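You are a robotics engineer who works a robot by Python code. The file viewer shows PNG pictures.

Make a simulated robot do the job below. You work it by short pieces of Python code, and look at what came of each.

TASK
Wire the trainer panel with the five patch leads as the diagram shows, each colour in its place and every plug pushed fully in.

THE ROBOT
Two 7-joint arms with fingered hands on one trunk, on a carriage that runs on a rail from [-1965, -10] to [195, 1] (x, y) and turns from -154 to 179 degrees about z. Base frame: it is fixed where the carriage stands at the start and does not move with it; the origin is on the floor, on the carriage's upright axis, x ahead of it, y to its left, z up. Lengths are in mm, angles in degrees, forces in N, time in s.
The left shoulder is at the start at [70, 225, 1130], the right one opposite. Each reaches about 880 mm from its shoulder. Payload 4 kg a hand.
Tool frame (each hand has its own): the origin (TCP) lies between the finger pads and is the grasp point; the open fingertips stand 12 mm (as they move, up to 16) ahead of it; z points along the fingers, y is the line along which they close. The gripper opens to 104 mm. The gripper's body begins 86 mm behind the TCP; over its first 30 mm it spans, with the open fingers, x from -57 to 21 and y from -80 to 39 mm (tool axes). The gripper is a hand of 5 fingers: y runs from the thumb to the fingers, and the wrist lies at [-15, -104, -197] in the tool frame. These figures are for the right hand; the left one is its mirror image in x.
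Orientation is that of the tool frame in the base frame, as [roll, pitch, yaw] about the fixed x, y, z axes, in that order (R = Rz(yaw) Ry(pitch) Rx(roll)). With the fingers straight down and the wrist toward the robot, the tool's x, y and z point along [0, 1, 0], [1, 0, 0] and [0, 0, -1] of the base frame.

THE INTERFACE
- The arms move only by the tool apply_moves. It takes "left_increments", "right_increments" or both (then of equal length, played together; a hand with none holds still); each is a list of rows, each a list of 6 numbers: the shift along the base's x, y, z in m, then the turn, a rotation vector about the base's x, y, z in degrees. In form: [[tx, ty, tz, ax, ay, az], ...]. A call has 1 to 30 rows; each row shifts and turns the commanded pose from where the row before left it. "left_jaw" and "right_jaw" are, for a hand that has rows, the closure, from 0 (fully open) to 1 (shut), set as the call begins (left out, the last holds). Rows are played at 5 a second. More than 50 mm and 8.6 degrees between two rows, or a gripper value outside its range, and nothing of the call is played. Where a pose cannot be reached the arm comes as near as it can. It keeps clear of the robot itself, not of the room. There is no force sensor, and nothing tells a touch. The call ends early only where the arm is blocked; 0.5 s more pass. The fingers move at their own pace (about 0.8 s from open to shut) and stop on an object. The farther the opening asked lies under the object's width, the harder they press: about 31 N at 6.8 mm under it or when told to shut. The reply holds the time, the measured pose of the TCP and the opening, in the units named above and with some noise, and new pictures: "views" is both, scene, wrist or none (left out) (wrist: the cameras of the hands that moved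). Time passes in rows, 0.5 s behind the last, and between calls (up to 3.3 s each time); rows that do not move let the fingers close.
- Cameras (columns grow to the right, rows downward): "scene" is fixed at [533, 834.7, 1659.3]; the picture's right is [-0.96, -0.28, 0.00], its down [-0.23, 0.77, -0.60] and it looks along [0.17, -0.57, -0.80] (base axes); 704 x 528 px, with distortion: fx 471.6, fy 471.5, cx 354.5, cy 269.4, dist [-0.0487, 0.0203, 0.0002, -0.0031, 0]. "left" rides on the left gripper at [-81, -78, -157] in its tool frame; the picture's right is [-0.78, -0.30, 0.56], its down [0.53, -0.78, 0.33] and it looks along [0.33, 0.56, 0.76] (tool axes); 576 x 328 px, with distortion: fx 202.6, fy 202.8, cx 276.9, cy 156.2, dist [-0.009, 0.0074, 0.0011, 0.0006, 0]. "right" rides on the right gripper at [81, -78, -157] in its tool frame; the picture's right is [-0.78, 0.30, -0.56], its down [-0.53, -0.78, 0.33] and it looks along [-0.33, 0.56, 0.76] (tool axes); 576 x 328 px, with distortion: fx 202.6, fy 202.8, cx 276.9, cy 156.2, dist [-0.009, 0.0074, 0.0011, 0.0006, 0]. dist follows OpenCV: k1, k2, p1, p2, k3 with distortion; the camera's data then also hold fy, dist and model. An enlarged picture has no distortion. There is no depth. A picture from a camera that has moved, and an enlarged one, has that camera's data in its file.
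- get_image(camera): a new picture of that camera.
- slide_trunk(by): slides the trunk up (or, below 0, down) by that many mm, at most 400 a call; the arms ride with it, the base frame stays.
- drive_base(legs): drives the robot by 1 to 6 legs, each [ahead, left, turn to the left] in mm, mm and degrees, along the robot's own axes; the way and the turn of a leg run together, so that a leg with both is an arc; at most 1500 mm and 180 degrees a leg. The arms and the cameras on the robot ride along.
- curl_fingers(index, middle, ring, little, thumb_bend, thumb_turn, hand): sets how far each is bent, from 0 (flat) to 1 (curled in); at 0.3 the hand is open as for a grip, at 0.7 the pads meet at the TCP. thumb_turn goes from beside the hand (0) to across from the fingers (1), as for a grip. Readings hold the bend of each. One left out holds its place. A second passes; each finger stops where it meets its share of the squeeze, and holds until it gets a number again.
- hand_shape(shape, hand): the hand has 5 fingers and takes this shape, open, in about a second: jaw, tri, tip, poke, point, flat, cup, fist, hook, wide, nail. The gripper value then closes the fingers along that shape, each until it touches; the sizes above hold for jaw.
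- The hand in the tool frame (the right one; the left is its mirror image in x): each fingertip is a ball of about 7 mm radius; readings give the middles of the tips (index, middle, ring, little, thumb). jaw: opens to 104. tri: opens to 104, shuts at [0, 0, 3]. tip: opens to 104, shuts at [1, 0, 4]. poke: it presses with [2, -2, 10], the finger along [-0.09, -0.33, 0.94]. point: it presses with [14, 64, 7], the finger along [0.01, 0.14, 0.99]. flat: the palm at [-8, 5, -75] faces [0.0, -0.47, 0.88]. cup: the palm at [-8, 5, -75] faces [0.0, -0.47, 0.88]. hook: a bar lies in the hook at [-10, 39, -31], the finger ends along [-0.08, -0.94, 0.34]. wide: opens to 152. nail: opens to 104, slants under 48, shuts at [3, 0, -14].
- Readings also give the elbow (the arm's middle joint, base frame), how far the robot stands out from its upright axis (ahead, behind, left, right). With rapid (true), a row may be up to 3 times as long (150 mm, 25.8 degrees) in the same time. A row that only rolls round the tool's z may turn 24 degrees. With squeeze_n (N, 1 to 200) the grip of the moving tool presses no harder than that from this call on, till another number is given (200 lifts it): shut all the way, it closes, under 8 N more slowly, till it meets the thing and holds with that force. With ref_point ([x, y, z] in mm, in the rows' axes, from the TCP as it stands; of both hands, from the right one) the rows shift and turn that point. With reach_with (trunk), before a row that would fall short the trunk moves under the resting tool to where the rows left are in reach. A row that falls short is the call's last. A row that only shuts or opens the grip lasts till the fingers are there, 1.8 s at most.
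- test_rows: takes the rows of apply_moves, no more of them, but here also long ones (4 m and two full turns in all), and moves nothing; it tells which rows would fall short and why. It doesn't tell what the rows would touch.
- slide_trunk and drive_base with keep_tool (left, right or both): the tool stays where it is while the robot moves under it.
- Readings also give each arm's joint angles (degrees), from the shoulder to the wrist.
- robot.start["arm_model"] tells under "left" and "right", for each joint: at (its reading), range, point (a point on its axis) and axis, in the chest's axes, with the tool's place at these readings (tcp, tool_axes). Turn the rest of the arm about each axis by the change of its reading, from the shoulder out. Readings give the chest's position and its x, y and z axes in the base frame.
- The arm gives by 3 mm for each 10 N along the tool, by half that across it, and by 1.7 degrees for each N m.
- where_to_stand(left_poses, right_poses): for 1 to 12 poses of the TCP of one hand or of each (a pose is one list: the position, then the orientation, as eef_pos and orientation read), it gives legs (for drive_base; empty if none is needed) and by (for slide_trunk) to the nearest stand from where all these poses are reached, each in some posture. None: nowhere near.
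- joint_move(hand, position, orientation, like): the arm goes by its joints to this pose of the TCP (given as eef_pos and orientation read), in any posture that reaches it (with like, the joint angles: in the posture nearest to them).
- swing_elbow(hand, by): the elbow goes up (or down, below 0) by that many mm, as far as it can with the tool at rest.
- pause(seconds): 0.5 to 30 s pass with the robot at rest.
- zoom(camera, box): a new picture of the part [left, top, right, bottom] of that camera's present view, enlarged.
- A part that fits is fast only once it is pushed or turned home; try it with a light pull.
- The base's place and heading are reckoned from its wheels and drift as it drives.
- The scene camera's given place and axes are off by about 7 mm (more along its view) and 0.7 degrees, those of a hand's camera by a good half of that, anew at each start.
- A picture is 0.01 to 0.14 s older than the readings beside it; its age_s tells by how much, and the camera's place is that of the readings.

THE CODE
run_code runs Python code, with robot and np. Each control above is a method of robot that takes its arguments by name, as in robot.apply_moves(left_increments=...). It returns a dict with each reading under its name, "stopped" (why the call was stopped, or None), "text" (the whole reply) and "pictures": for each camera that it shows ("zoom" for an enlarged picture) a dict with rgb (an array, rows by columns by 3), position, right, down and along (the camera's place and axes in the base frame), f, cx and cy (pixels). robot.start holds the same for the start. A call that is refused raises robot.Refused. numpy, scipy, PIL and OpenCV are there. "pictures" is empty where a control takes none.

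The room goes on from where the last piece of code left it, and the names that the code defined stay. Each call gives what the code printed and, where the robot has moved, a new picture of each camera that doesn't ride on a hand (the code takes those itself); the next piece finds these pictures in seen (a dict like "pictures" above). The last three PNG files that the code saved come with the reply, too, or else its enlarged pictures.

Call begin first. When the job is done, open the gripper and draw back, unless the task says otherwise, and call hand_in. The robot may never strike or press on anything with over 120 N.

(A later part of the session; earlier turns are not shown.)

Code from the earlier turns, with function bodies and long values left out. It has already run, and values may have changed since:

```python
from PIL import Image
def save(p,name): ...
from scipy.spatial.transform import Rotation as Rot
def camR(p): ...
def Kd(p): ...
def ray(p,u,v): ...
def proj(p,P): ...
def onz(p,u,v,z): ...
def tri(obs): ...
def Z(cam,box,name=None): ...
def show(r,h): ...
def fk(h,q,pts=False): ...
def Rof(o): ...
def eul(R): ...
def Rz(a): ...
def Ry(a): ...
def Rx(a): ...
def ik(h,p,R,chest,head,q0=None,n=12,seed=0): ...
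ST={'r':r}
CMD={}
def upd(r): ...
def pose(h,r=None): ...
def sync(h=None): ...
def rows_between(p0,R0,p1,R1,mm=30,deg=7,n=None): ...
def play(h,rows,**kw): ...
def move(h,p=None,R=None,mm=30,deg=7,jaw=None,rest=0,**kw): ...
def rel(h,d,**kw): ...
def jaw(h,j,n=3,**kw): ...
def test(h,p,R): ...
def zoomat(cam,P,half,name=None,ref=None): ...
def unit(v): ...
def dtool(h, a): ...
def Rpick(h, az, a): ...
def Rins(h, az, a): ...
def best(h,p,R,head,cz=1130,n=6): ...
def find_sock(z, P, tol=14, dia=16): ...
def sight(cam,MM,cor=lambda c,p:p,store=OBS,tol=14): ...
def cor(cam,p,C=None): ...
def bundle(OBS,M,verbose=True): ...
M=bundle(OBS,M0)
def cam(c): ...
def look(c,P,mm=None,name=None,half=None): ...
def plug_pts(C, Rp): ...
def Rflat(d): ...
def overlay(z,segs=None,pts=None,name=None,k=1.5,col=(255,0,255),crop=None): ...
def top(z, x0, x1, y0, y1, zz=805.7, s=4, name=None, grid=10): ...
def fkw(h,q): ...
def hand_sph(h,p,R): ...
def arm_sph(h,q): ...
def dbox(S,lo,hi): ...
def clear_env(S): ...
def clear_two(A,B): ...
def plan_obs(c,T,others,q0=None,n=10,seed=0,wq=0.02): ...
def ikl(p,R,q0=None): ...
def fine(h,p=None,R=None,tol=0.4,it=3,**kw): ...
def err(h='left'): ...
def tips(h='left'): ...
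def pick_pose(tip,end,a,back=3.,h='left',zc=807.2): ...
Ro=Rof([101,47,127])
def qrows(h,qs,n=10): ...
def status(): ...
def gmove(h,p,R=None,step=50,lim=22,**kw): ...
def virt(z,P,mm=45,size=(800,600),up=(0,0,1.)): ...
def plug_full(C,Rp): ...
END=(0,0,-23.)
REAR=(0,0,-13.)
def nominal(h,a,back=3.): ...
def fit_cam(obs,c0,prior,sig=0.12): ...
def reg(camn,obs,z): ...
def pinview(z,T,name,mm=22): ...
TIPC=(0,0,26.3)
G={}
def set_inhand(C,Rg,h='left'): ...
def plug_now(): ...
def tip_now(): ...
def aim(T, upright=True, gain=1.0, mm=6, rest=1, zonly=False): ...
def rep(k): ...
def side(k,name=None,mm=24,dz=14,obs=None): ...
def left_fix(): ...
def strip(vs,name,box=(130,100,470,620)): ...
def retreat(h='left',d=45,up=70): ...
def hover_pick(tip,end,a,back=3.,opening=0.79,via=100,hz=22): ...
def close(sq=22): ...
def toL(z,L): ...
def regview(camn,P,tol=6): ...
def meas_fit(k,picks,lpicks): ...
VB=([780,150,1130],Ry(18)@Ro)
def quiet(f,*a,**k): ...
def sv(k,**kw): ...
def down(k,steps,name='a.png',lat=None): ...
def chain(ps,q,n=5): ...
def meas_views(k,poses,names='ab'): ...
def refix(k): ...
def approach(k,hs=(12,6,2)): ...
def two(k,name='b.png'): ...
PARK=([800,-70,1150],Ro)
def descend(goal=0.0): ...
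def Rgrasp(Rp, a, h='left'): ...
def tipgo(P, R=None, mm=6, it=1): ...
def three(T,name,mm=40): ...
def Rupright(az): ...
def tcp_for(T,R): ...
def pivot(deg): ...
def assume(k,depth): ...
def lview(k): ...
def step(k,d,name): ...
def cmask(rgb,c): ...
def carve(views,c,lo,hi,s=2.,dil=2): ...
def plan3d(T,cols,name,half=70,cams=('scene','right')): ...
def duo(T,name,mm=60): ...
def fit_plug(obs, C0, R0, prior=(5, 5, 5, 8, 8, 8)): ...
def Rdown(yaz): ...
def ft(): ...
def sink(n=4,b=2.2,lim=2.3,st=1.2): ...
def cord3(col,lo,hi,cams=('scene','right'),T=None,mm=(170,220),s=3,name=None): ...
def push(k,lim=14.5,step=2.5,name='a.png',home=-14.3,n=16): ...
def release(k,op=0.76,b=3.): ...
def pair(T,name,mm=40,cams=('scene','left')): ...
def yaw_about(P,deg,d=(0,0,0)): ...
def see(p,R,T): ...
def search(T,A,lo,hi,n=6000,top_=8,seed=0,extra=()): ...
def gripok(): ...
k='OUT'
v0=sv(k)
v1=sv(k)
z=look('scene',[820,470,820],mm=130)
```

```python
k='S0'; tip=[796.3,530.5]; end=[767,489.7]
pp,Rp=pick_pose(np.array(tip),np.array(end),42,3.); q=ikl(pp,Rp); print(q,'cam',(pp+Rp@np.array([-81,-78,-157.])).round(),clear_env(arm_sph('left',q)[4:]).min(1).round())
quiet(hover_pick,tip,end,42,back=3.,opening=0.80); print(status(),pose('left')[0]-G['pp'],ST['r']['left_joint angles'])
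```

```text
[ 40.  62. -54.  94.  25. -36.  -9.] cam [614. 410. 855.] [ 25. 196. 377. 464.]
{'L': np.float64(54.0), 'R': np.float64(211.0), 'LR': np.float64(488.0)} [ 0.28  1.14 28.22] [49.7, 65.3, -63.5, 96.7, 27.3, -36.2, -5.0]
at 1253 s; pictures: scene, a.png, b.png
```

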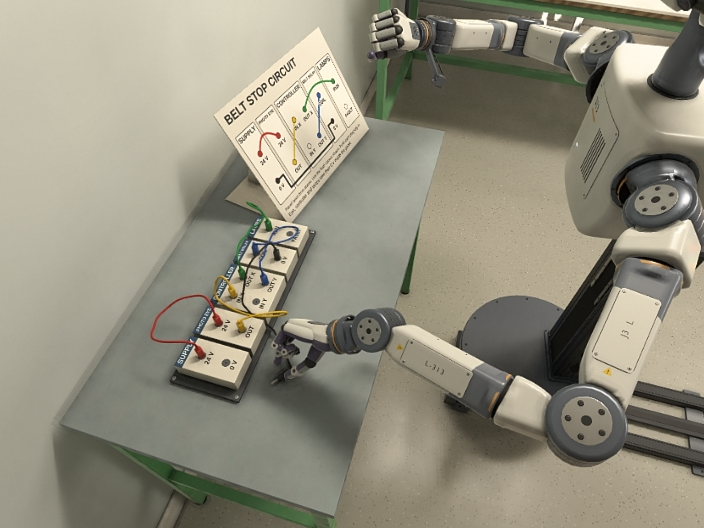

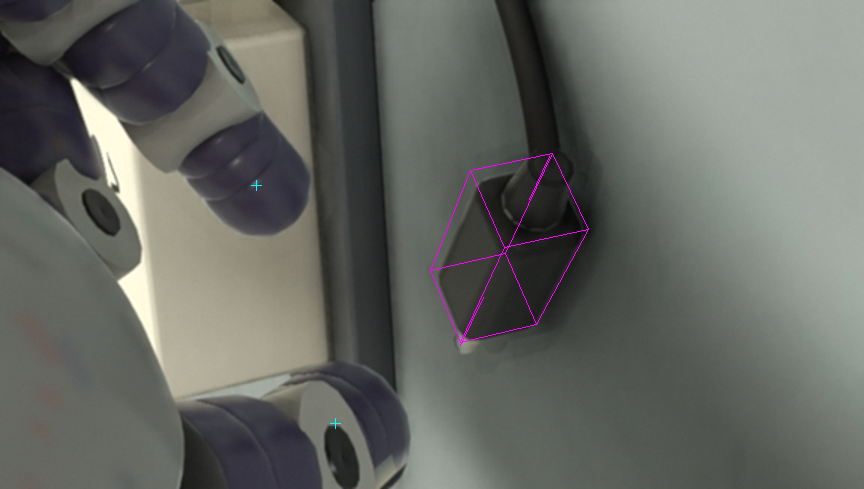

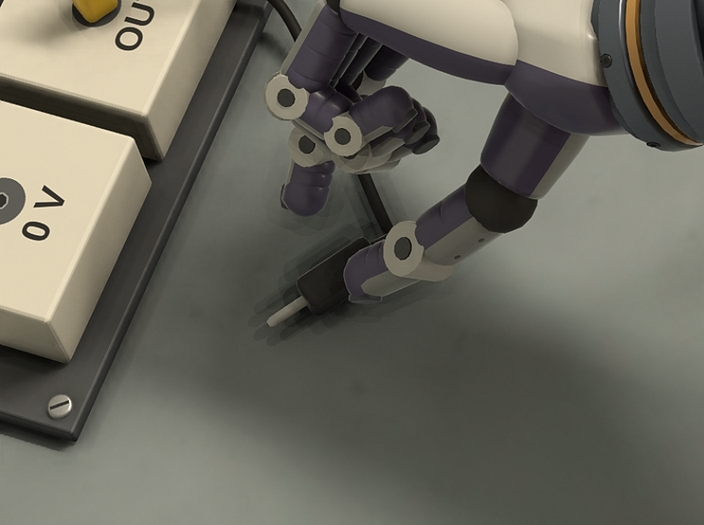

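```python
descend()
r=jaw('left',0.885,n=3); print(r['left_width'],ft(),tips()[:,2],err()[0]); sink(b=5.5,n=2)
close(14); print(tips(),err()[0]); pair(tips().mean(0),'a.png')
quiet(rel,'left',[0,0,22],mm=5,rest=1); set_inhand(*nominal('left',42,3.)); print(ST['r']['left_width'],ft())
quiet(gmove,'left',[795,480,885],mm=10,rest=1)
RB=Rins('left',-25,42)
quiet(gmove,'left',[805,478,900],RB,mm=12,deg=4,rest=1); print(status(),ST['r']['left_width'],ft())
look('scene',[870,440,870],mm=130,name='b.png'); look('left',[860,440,860],mm=130,name='c.png')
```

```text
-4.5 meas-target [ 0.48 -0.56  1.92] excess -0.1 tips z [809.23 809.85]
-6.0 meas-target [0.18 0.14 1.22] excess 0.7 tips z [808.53 809.15]
-7.5 meas-target [ 1.78 -0.36  0.72] excess 1.7 tips z [808.03 808.65]
-9.0 meas-target [ 1.78 -0.66  0.42] excess 2.9 tips z [807.76 809.  ]
eased [ 1.88 -0.76  0.52] [807.85 809.1 ]
14.8 [ -0.8   9.5   1.4  -0.3 -10.8   2. ] [809.02 808.88] [-6.97 -0.34  8.07]
width 14.6 11.7 [ -1.1  10.    2.4   0.  -11.1   2.4]
[[786.55 498.51 808.35]
 [769.85 511.43 809.02]] [-5.87  0.36  8.27]
13.1 [ -1.4  10.8   3.   -1.4 -12.2   2.5]
{'L': np.float64(182.0), 'R': np.float64(211.0), 'LR': np.float64(453.0)} 13.4 [ -1.4  10.8   3.    0.8 -11.7   1.6]
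at 1276 s; pictures: scene, a.png, b.png, c.png
```

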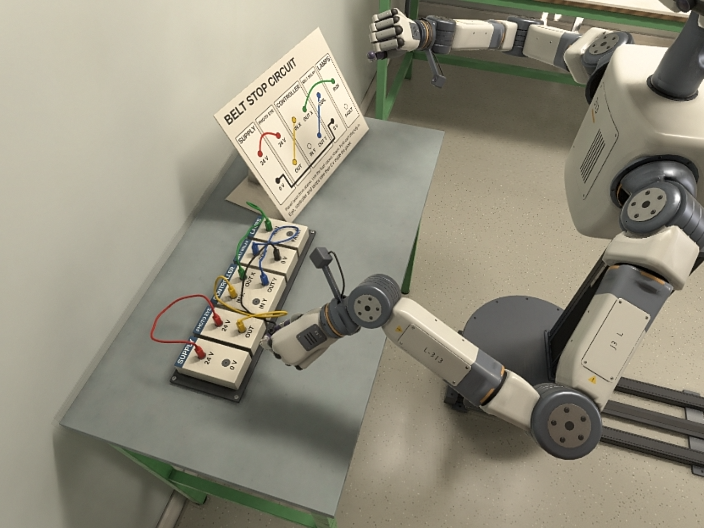

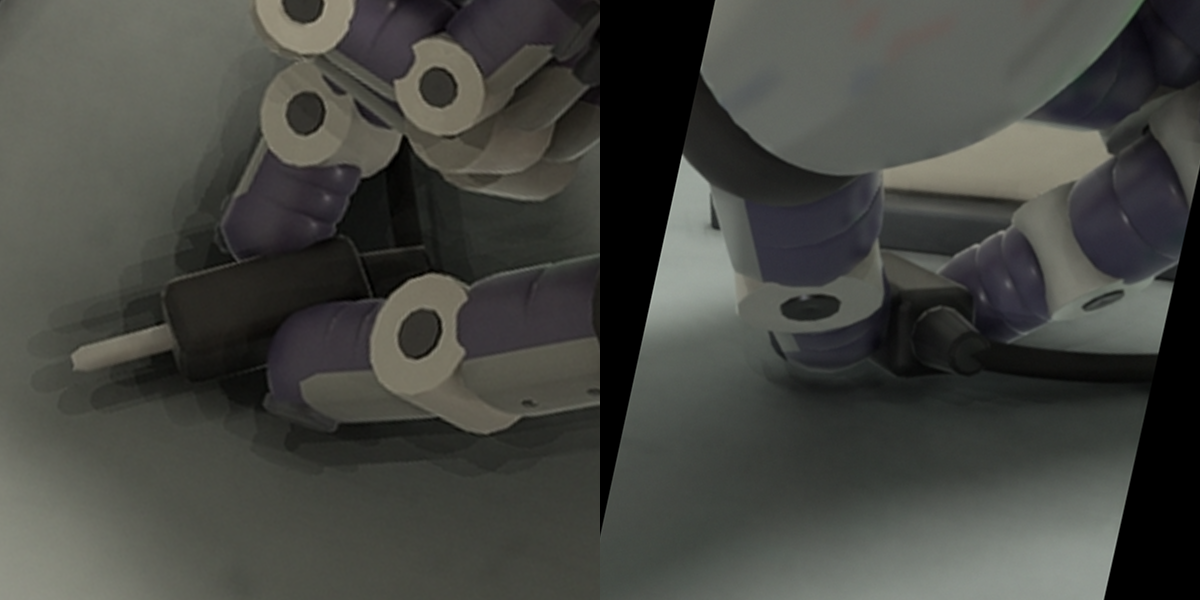

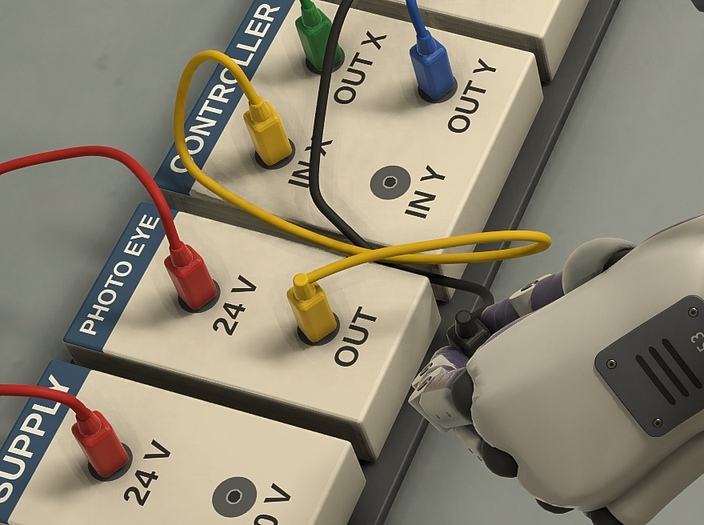

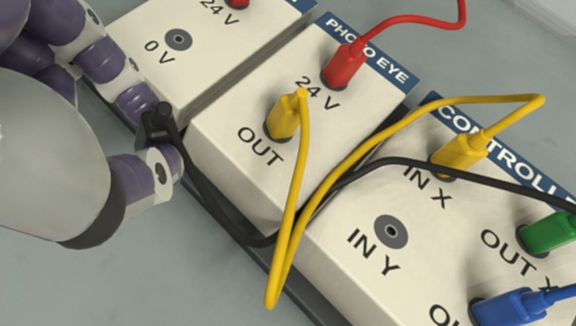

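```python
quiet(gmove,'left',[820,470,950],RB,mm=6,rest=1); look('left',[870,440,870],mm=130,name='a.png'); print(ST['r']['left_width'],ft())
quiet(gmove,'left',[845,495,935],RB,mm=5,rest=1); look('left',[870,440,870],mm=130,name='b.png'); print(ST['r']['left_width'],ft())
look('scene',[890,420,870],mm=170,name='c.png')
```

```text
13.4 [ -1.4  10.8   3.    0.8 -11.7   1.6]
13.4 [ -1.4  10.8   3.    0.8 -11.7   1.6]
at 1281 s; pictures: scene, a.png, b.png, c.png
```

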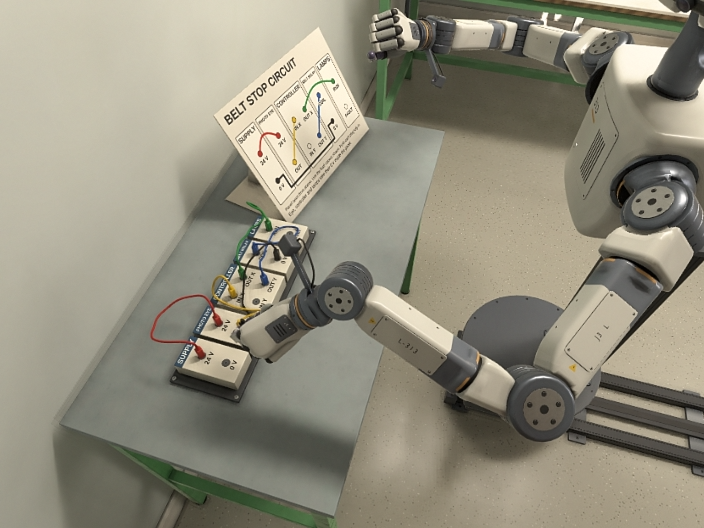

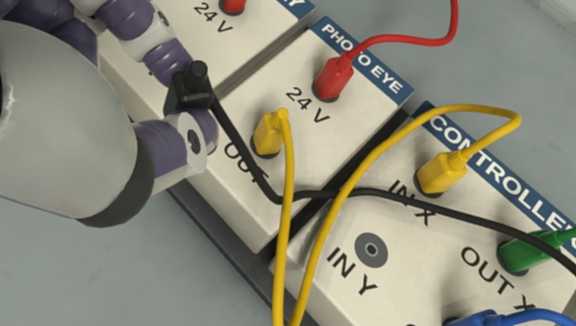

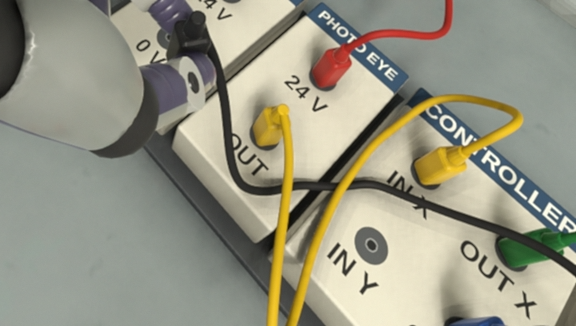

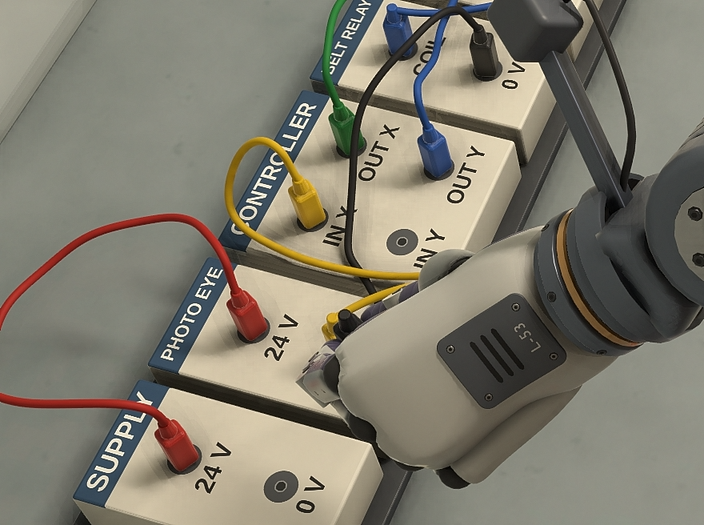

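```python
quiet(gmove,'left',tcp_for(M[k]+[0,0,26],RB)-err()[0],RB,mm=6,rest=1); print(ST['r']['left_width'],ft())
VA7=([800,310,1060],Rot.from_euler('y',5,degrees=True).as_matrix()@Ro); VB7=([745,285,1138],VB[1])
quiet(gmove,'right',[770,80,1135],Ro,mm=30)
meas_views(k,[VB7,VA7]); print(status(),ST['r']['left_width'],ft())
```

```text
13.4 [ -1.4  10.8   3.    0.8 -11.7   1.6]
right 2 reg [ 0.46  0.35  0.27  0.01  0.03 -0.08] 0.0
left 0 reg [0. 0. 0. 0. 0. 0.] 0.0
right 2 reg [-0.36  0.27  0.32 -0.08  0.03 -0.03] 0.01
left 0 reg [0. 0. 0. 0. 0. 0.] 0.0
{'L': np.float64(168.0), 'R': np.float64(93.0), 'LR': np.float64(122.0)} 13.4 [ -1.4  10.8   3.    0.8 -11.7   1.6]
at 1297 s; pictures: scene, a.png, b.png, c.png
```

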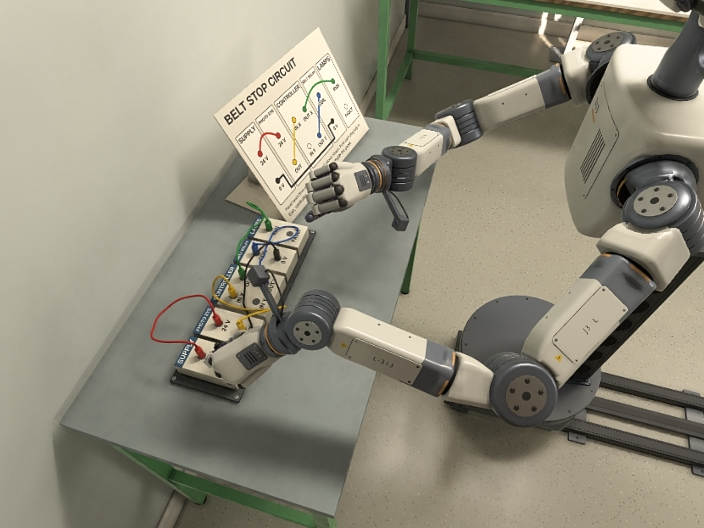

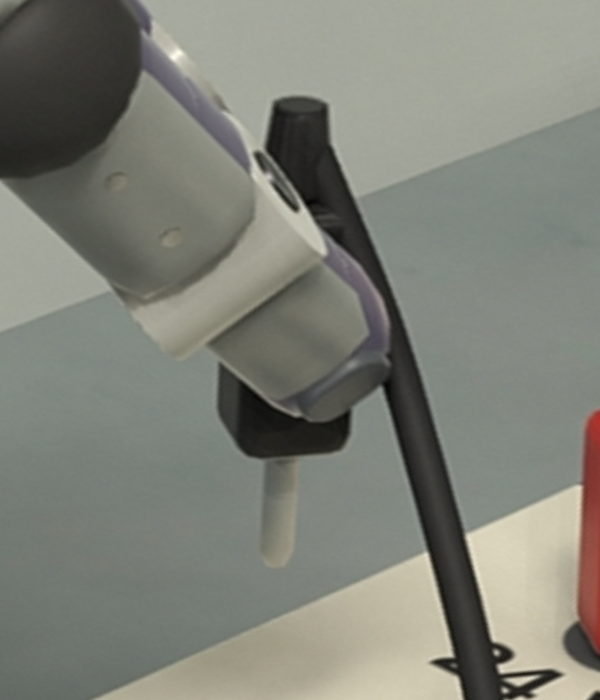

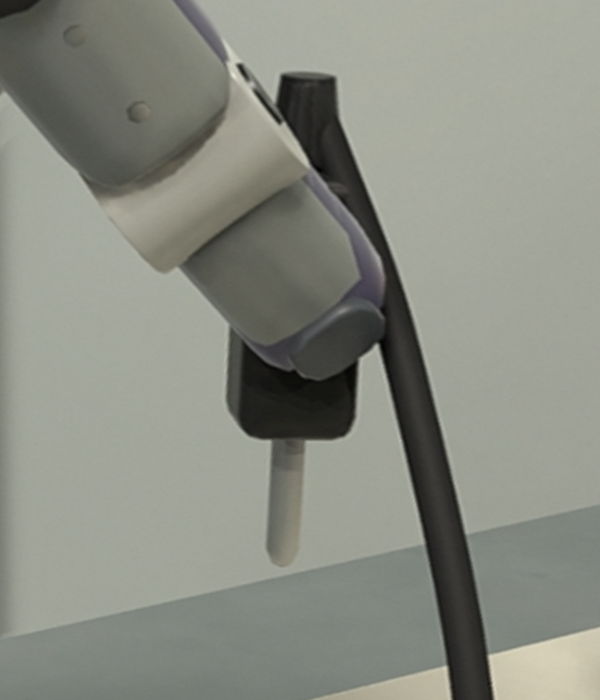

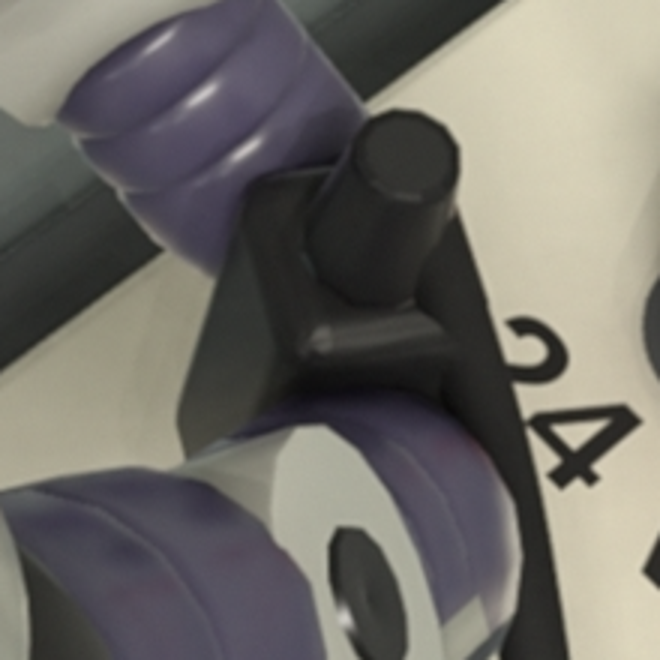

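```python
meas_fit(k,[[(277,554,TIPC),(300,105,END)],[(283,551,TIPC),(308,76,END)]],[(405,157,END),(376,243,REAR)])
d=G['R'][:,2]; print('a',np.degrees(np.arctan2(d[0],d[2])),d,'offset of grip from axis', G['R'].T@(np.array(ST['r']['left_fingertips'])[[0,4]].mean(0)-G['C']))
approach(k,hs=(16,9,3)); print(status(),ft()); look('left',[880,490,850],mm=90,name='c.png')
```

```text
res [0.27 0.05 0.33 0.06 0.27 0.36]
tip [-1.59  3.58 26.36] tilt [-1.4   2.65] cmd err [-6.98 -0.71  5.71] w 13.4
a 44.29019768484581 [0.7  0.04 0.72] offset of grip from axis [ 3.41 -0.32 -3.9 ]
0 tip [ 0.74  1.06 15.21] tilt [-0.26  0.2 ] cmd err [-7.15 -0.67  5.65] w 13.5
0 tip [0.54 0.9  9.66] tilt [-0.22  0.18] cmd err [-6.   -1.01  5.86] w 13.5
0 tip [-0.69 -2.27  3.11] tilt [-0.14  0.23] cmd err [-4.76 -0.61  6.52] w 13.5
{'L': np.float64(148.0), 'R': np.float64(93.0), 'LR': np.float64(127.0)} [ -1.4  10.8   3.    0.8 -11.7   1.6]
at 1299 s; pictures: scene, a.png, b.png, c.png
```

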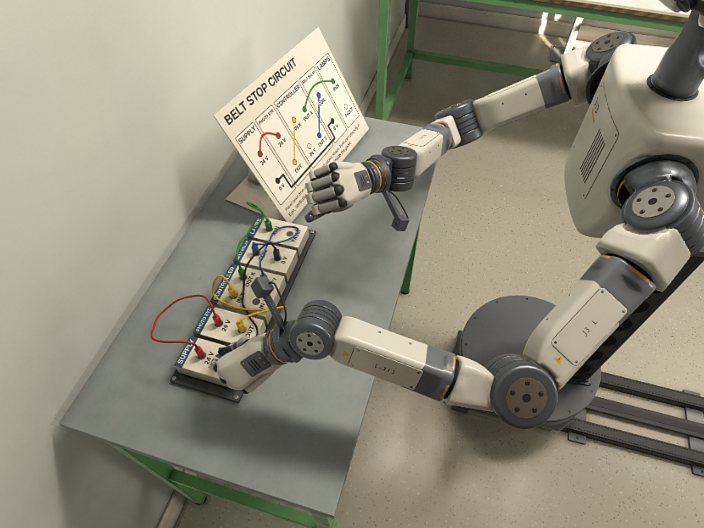

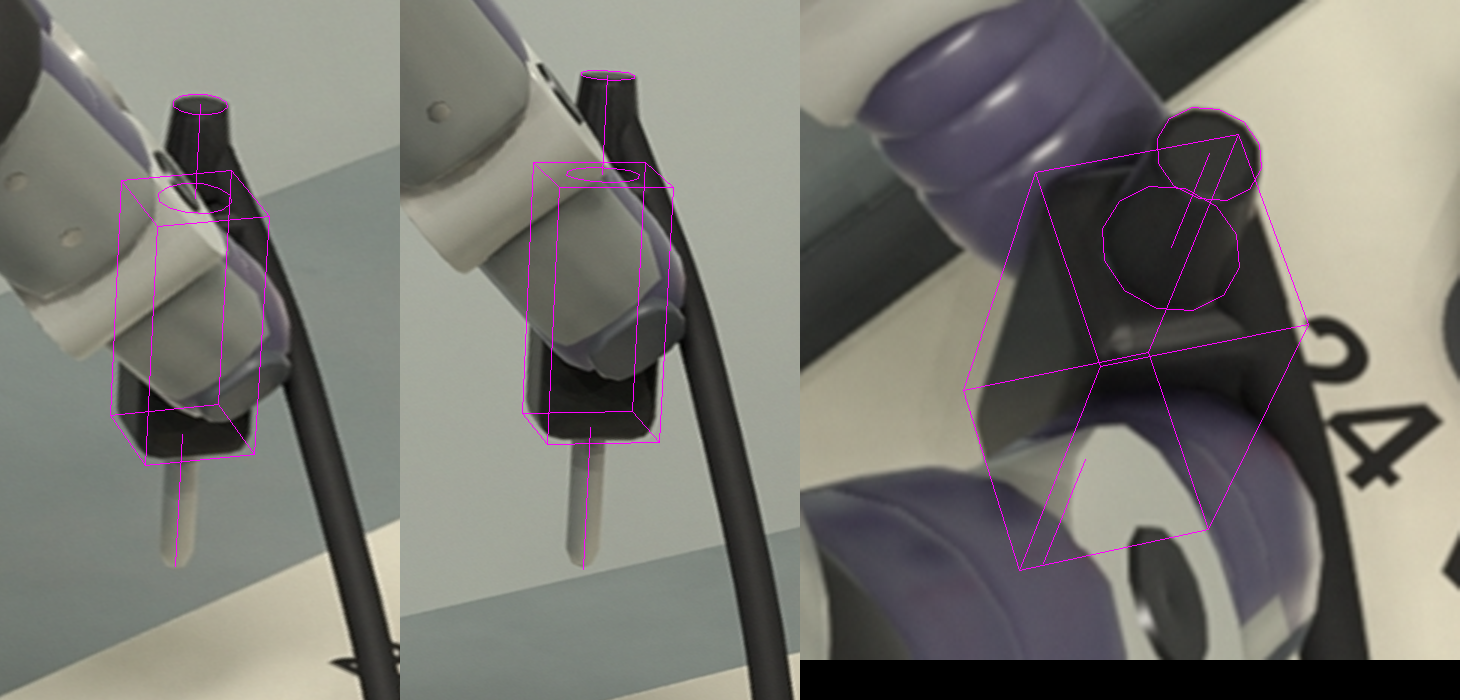

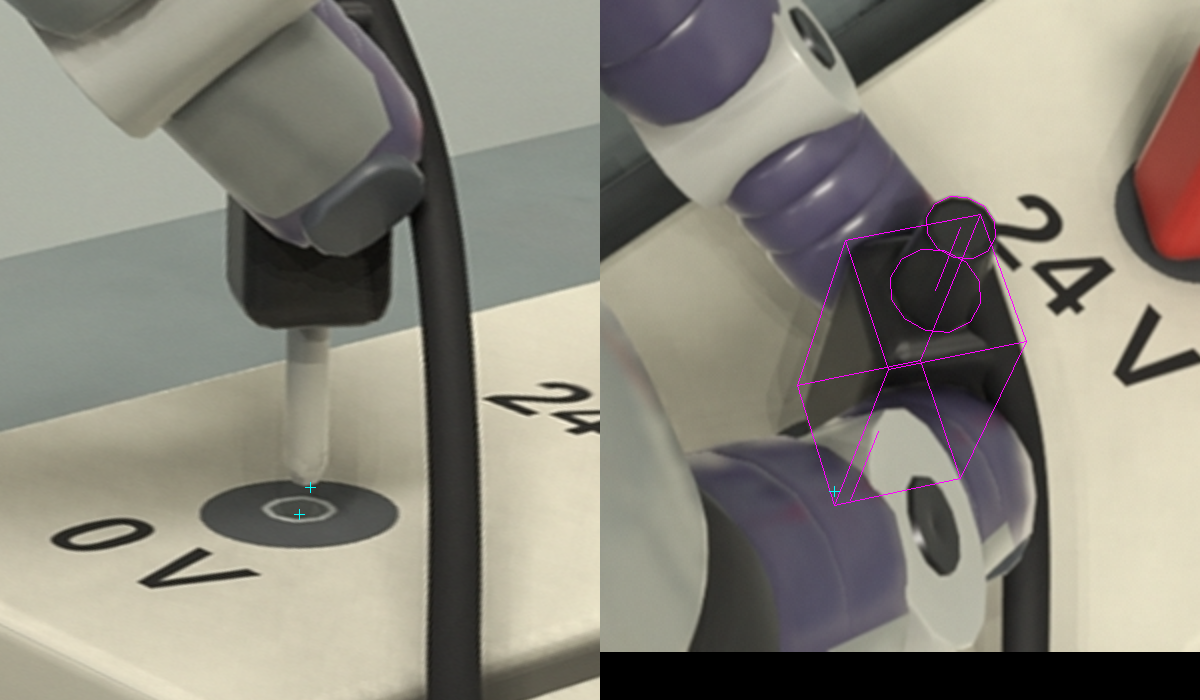

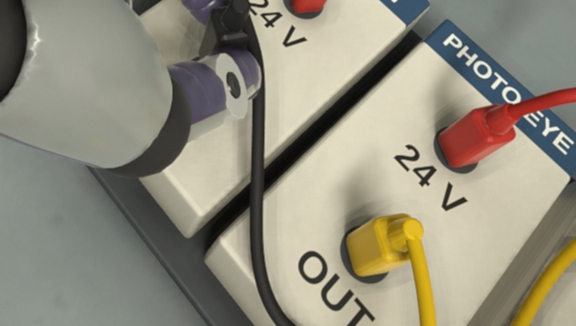

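```python
vs=[]
for d in ([1.3,2.9,-0.5],[0,0,-1.5],[0,0,-1.3]):
    quiet(rel,'left',d,mm=1.5,rest=1); rep(k); vs.append(sv(k))
strip(vs,'a.png'); print(ft())
```

```text
tip [-1.4   0.83  2.51] tilt [-0.14  0.23] cmd err [-6.76 -0.41  6.42] w 13.5
tip [-0.9   1.63  1.11] tilt [-0.14  0.23] cmd err [-6.26  0.39  6.52] w 13.5
tip [-0.4  -0.07 -0.59] tilt [-0.14  0.23] cmd err [-5.76 -1.31  6.12] w 13.5
[ -1.4  10.8   3.    0.8 -11.7   1.6]
at 1301 s; pictures: scene, a.png
```

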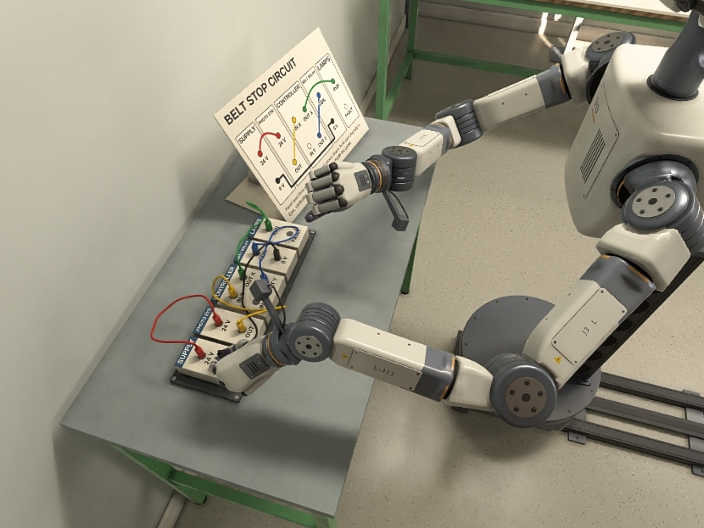

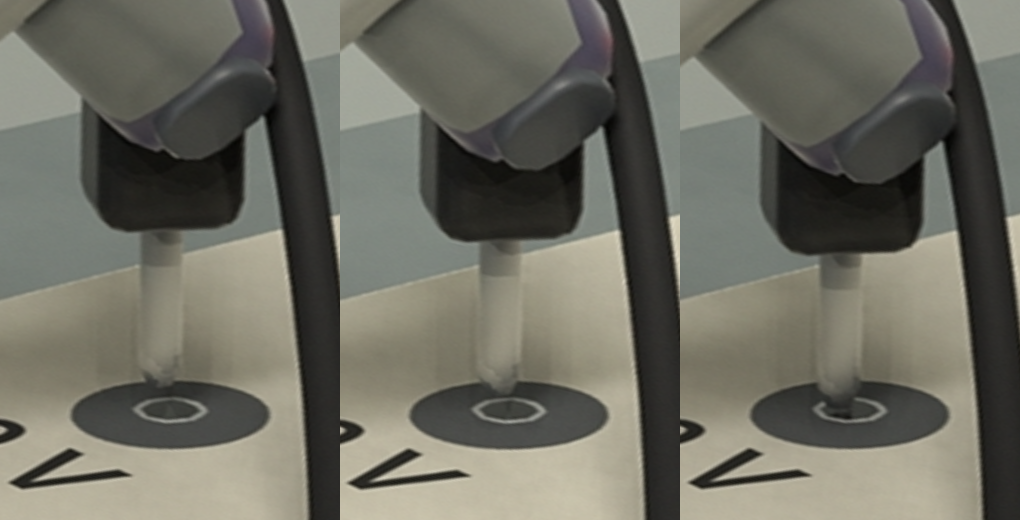

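```python
vs=[]
for d in ([0.7,-0.4,-0.3],[0,0,-1.5],[0,0,-1.5],[0,0,-1.5]):
    quiet(rel,'left',d,mm=1,rest=1); rep(k); vs.append(sv(k))
strip(vs,'a.png'); print(ft()); lview(k); two(k)
```

```text
tip [-1.    0.63 -2.19] tilt [-0.14  0.23] cmd err [-7.06 -0.21  4.82] w 13.5
tip [ 0.5   0.03 -2.49] tilt [-0.14  0.23] cmd err [-5.56 -0.81  6.02] w 13.5
tip [-1.1   0.43 -3.59] tilt [-0.14  0.23] cmd err [-7.16 -0.41  6.42] w 13.5
tip [-1.3   0.23 -5.89] tilt [-0.14  0.23] cmd err [-7.36 -0.61  5.62] w 12.4
[ -1.4  10.8   3.    0.1 -11.3   2.6]
at 1304 s; pictures: scene, a.png, b.png
```

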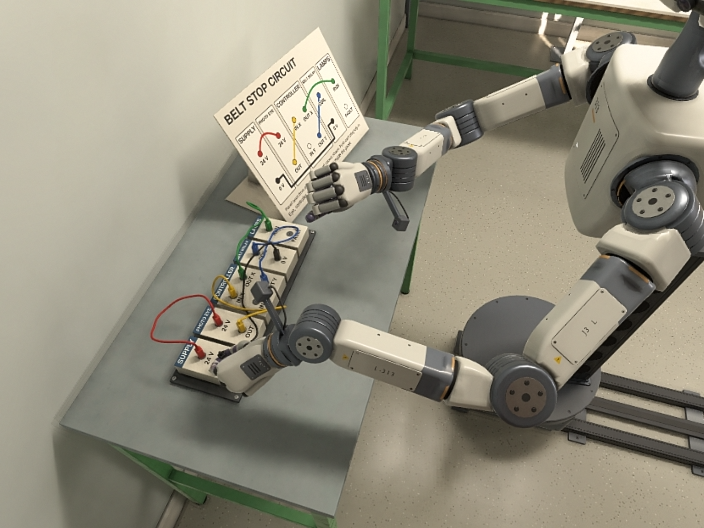

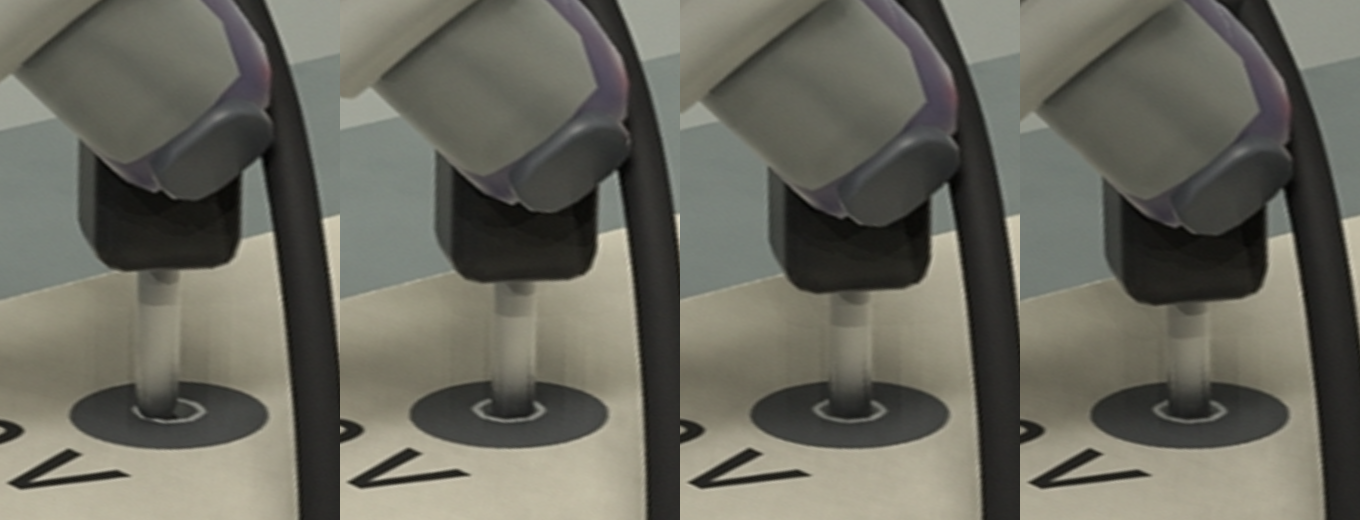

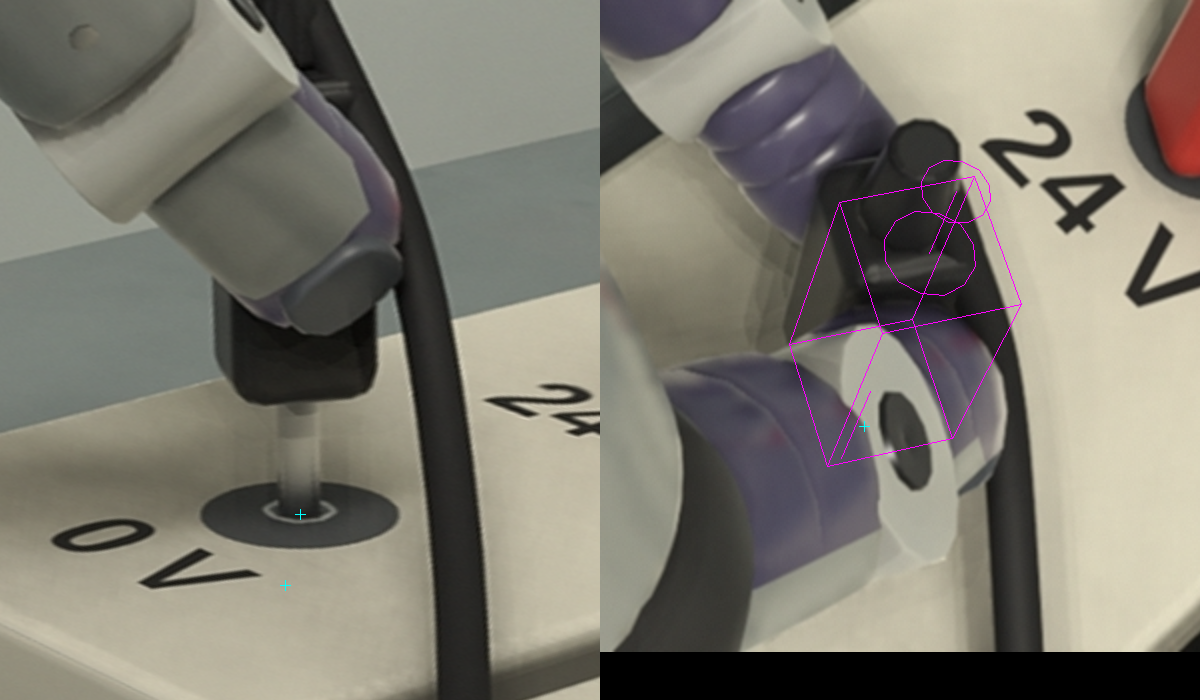

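```python
quiet(rel,'left',[0.9,-0.2,-0.7],rest=1); assume(k,4.5); jaw('left',1.0,n=3,squeeze_n=21); print(ST['r']['left_width'],ft(),gripok())
if gripok(): push(k,lim=18,home=-15,n=4,step=2.3)
lview(k); two(k)
```

```text
10.1 [-1.4 10.8  3.  -1.3 -9.6  2.3] True
tip [ 1.23  0.28 -5.6 ] tilt [0.06 0.13] cmd err [-6.76 -0.91  7.42] w 9.6
tip [ 1.7  0.6 -6.8] tilt [ 0. -0.] cmd err [-6.26 -0.51  8.52] w 9.8
tip [ 1.39  0.61 -7.08] tilt [0.33 0.01] cmd err [-6.76 -0.51 10.52] w 9.8
tip [ 0.14  1.33 -7.18] tilt [0.24 0.05] cmd err [-7.96  0.19 12.72] w 10.0
[ -2.   10.5   4.1  -1.  -10.3   2.3]
at 1308 s; pictures: scene, a.png, b.png
```

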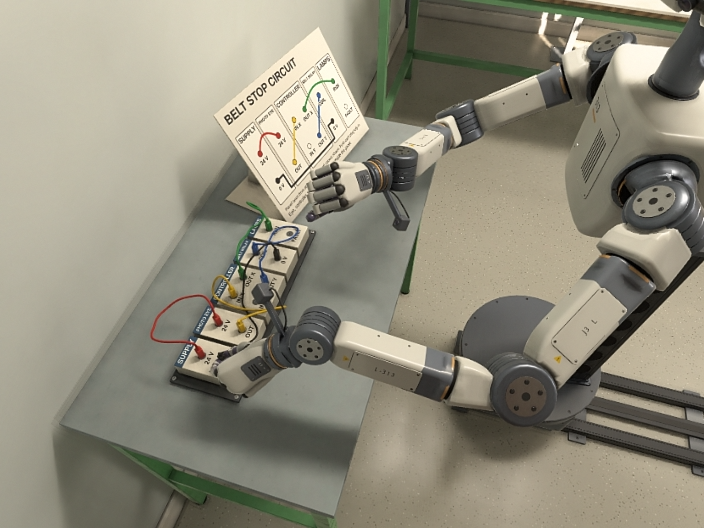

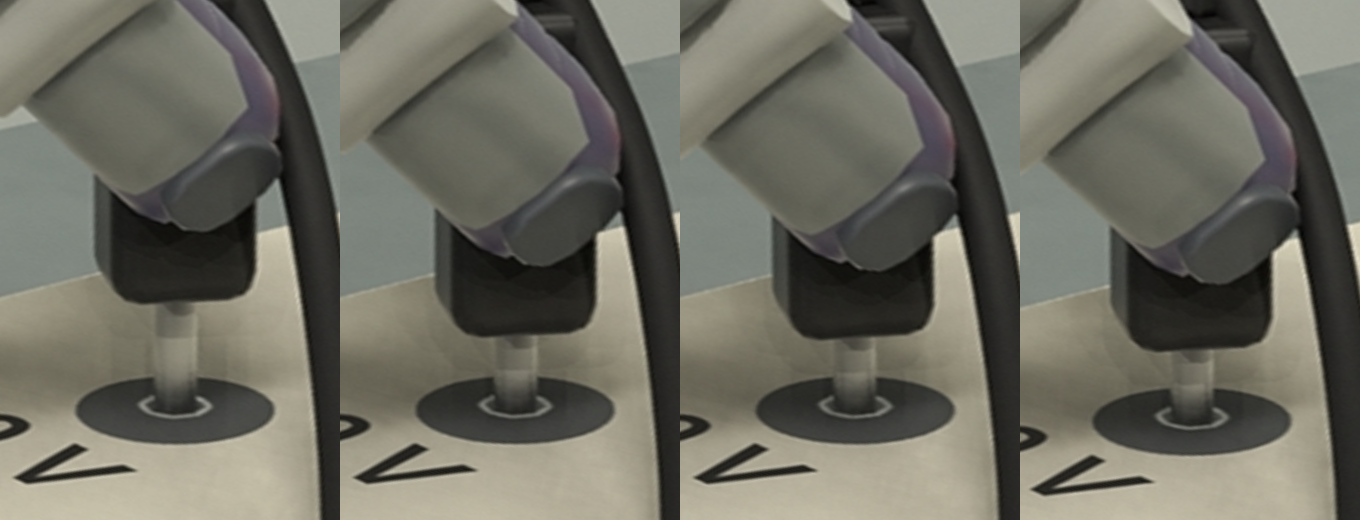

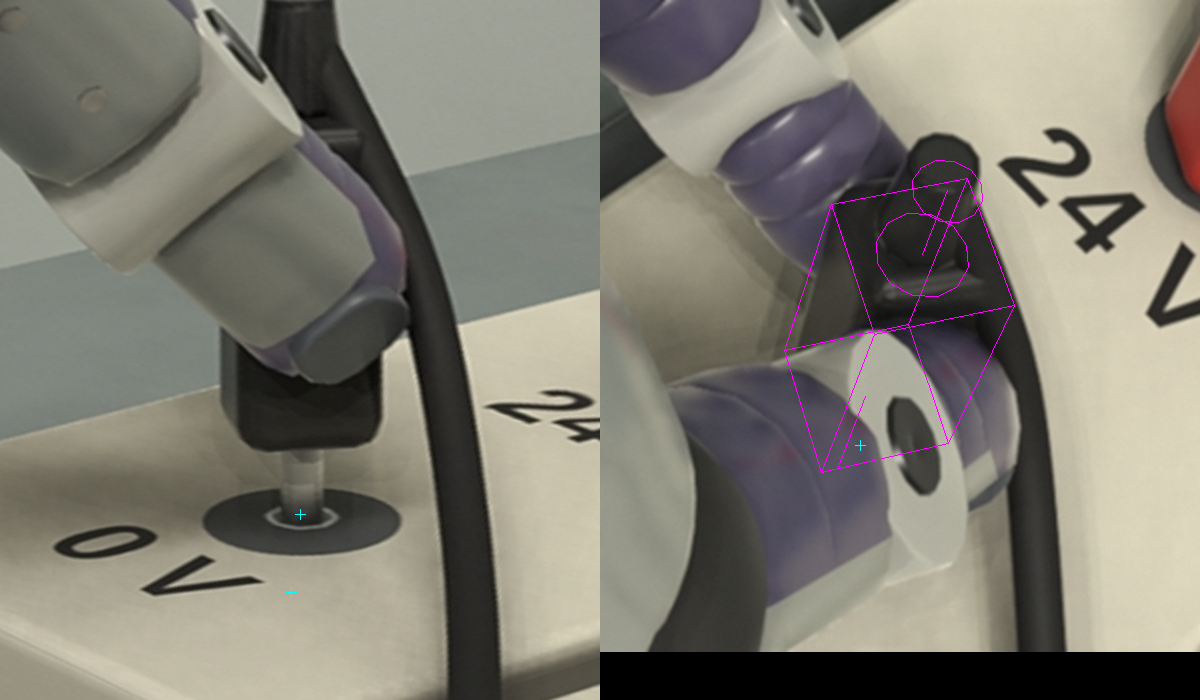

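```python
quiet(rel,'left',[0,-0.7,0],rest=1); assume(k,7.6); push(k,lim=19.5,home=-14.3,n=8,step=2.2); lview(k); two(k)
```

```text
tip [  0.53  -1.7  -10.28] tilt [ 0.21 -0.01] cmd err [-7.46 -1.01 12.22] w 10.0
tip [ -0.69  -0.35 -10.68] tilt [0.36 0.08] cmd err [-8.76  0.29 14.02] w 10.0
tip [  1.26  -1.58 -10.37] tilt [0.45 0.04] cmd err [-6.86 -0.91 16.52] w 10.0
tip [ -0.04  -1.78 -14.37] tilt [0.45 0.04] cmd err [-8.16 -1.11 14.72] w 10.1
tip [ -0.24  -1.48 -16.67] tilt [0.45 0.04] cmd err [-8.36 -0.81 14.62] w 10.1
tip [ -0.39  -1.34 -17.06] tilt [0.69 0.09] cmd err [-8.66 -0.71 16.42] w 10.1
bottomed
[-2.  10.5  4.1 -2.5 -8.8  2.4]
at 1314 s; pictures: scene, a.png, b.png
```

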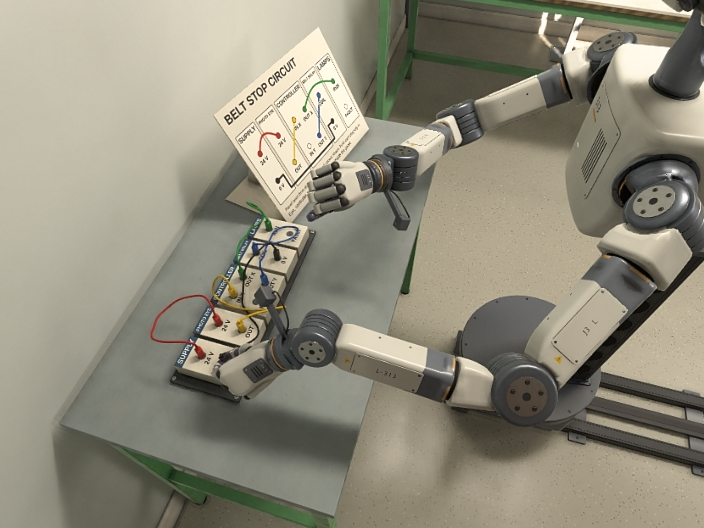

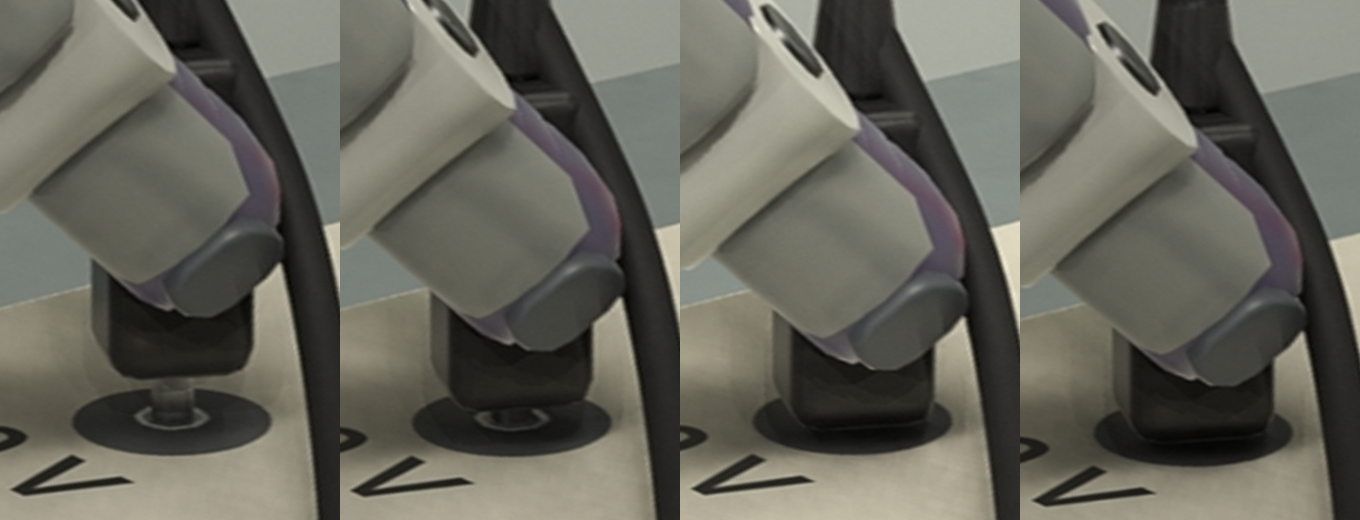

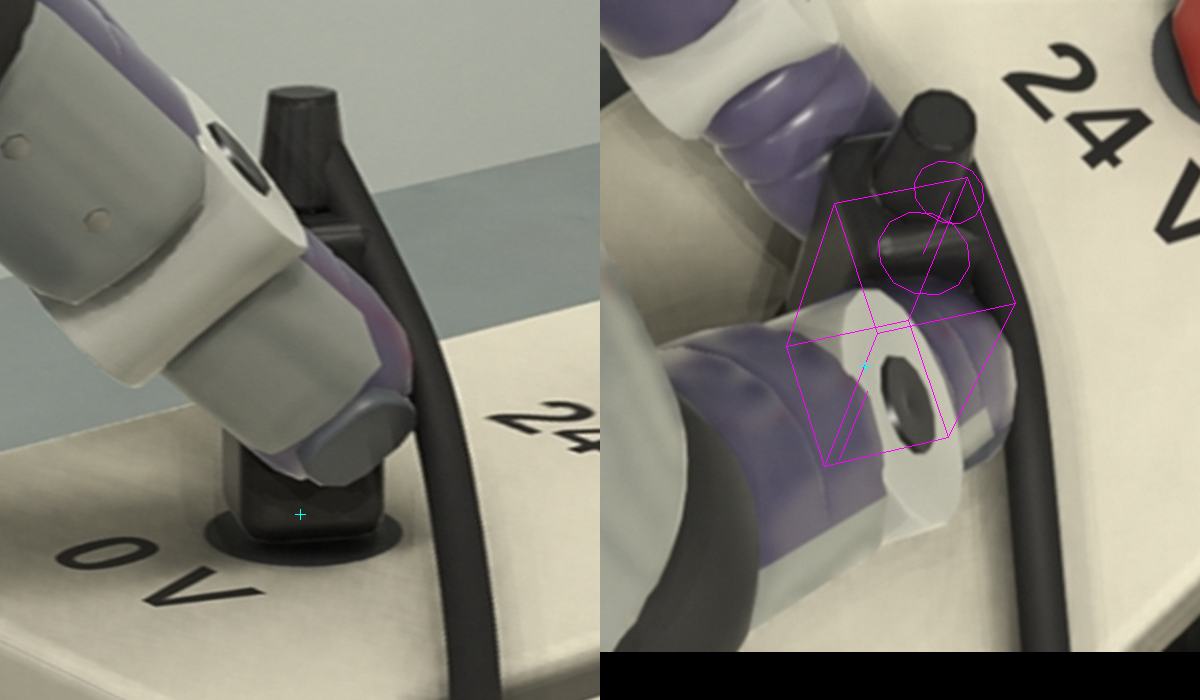

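```python
vs=[sv(k)]
for i in range(2):
    quiet(rel,'left',[0,0,-1.8],mm=1,rest=1); rep(k); vs.append(sv(k))
    if not gripok() or err()[0][2]>19: break
print(ft()); ims=[np.asarray(Image.fromarray(np.clip(np.asarray(v['rgb']).astype(float)*2.0,0,255).astype(np.uint8)).crop((180,420,430,600)).resize((500,360),Image.BICUBIC)) for v in vs]; Image.fromarray(np.hstack(ims)).save('a.png')
```

```text
tip [  0.03  -0.51 -16.74] tilt [ 0.76 -0.01] cmd err [-8.26  0.19 18.52] w 10.0
tip [ -0.05  -0.57 -17.05] tilt [0.78 0.05] cmd err [-8.36  0.09 20.02] w 10.1
[ -1.3  11.4   3.3  -1.6 -10.    2.3]
at 1316 s; pictures: scene, a.png
```

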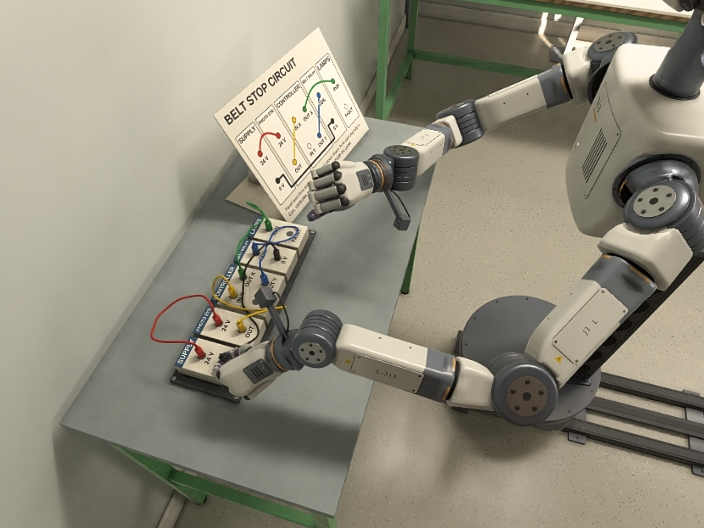

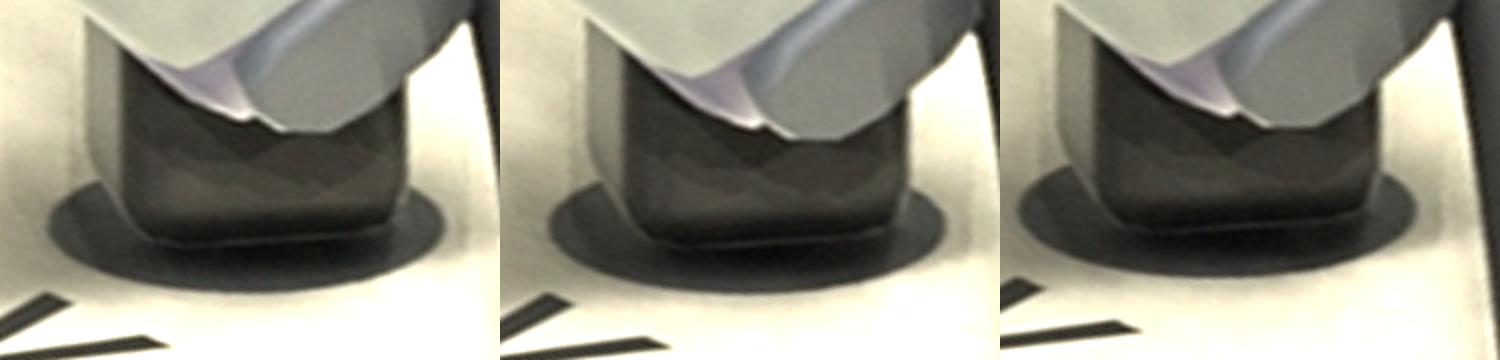

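```python
release(k,op=0.78,b=6)
quiet(gmove,'left',CMD['left'][0]+[-25,25,40],mm=15,rest=1); print(status())
vs=[]
for kk in ('S0','S24','OUT','P24'):
    z=cor('right',zoomat('right',M[kk]+[0,0,16],48,ref=cam('right'))); vs.append(virt(z,M[kk]+[0,0,16],12,size=(360,800)))
Image.fromarray(np.hstack([np.clip(v['rgb'].astype(float)*1.4,0,255).astype(np.uint8) for v in vs])).save('b.png'); G['vs']=vs
```

```text
tip [  0.33  -1.27 -16.22] tilt [-0.3   0.05] cmd err [-7.36 -0.61  6.9 ] w 9.3
tip [  0.58  -1.68 -15.32] tilt [-0.39 -0.15] cmd err [-7.06 -0.91  4.8 ] w 9.2
{'L': np.float64(195.0), 'R': np.float64(92.0), 'LR': np.float64(164.0)}
at 1323 s; pictures: scene, a.png, b.png
```

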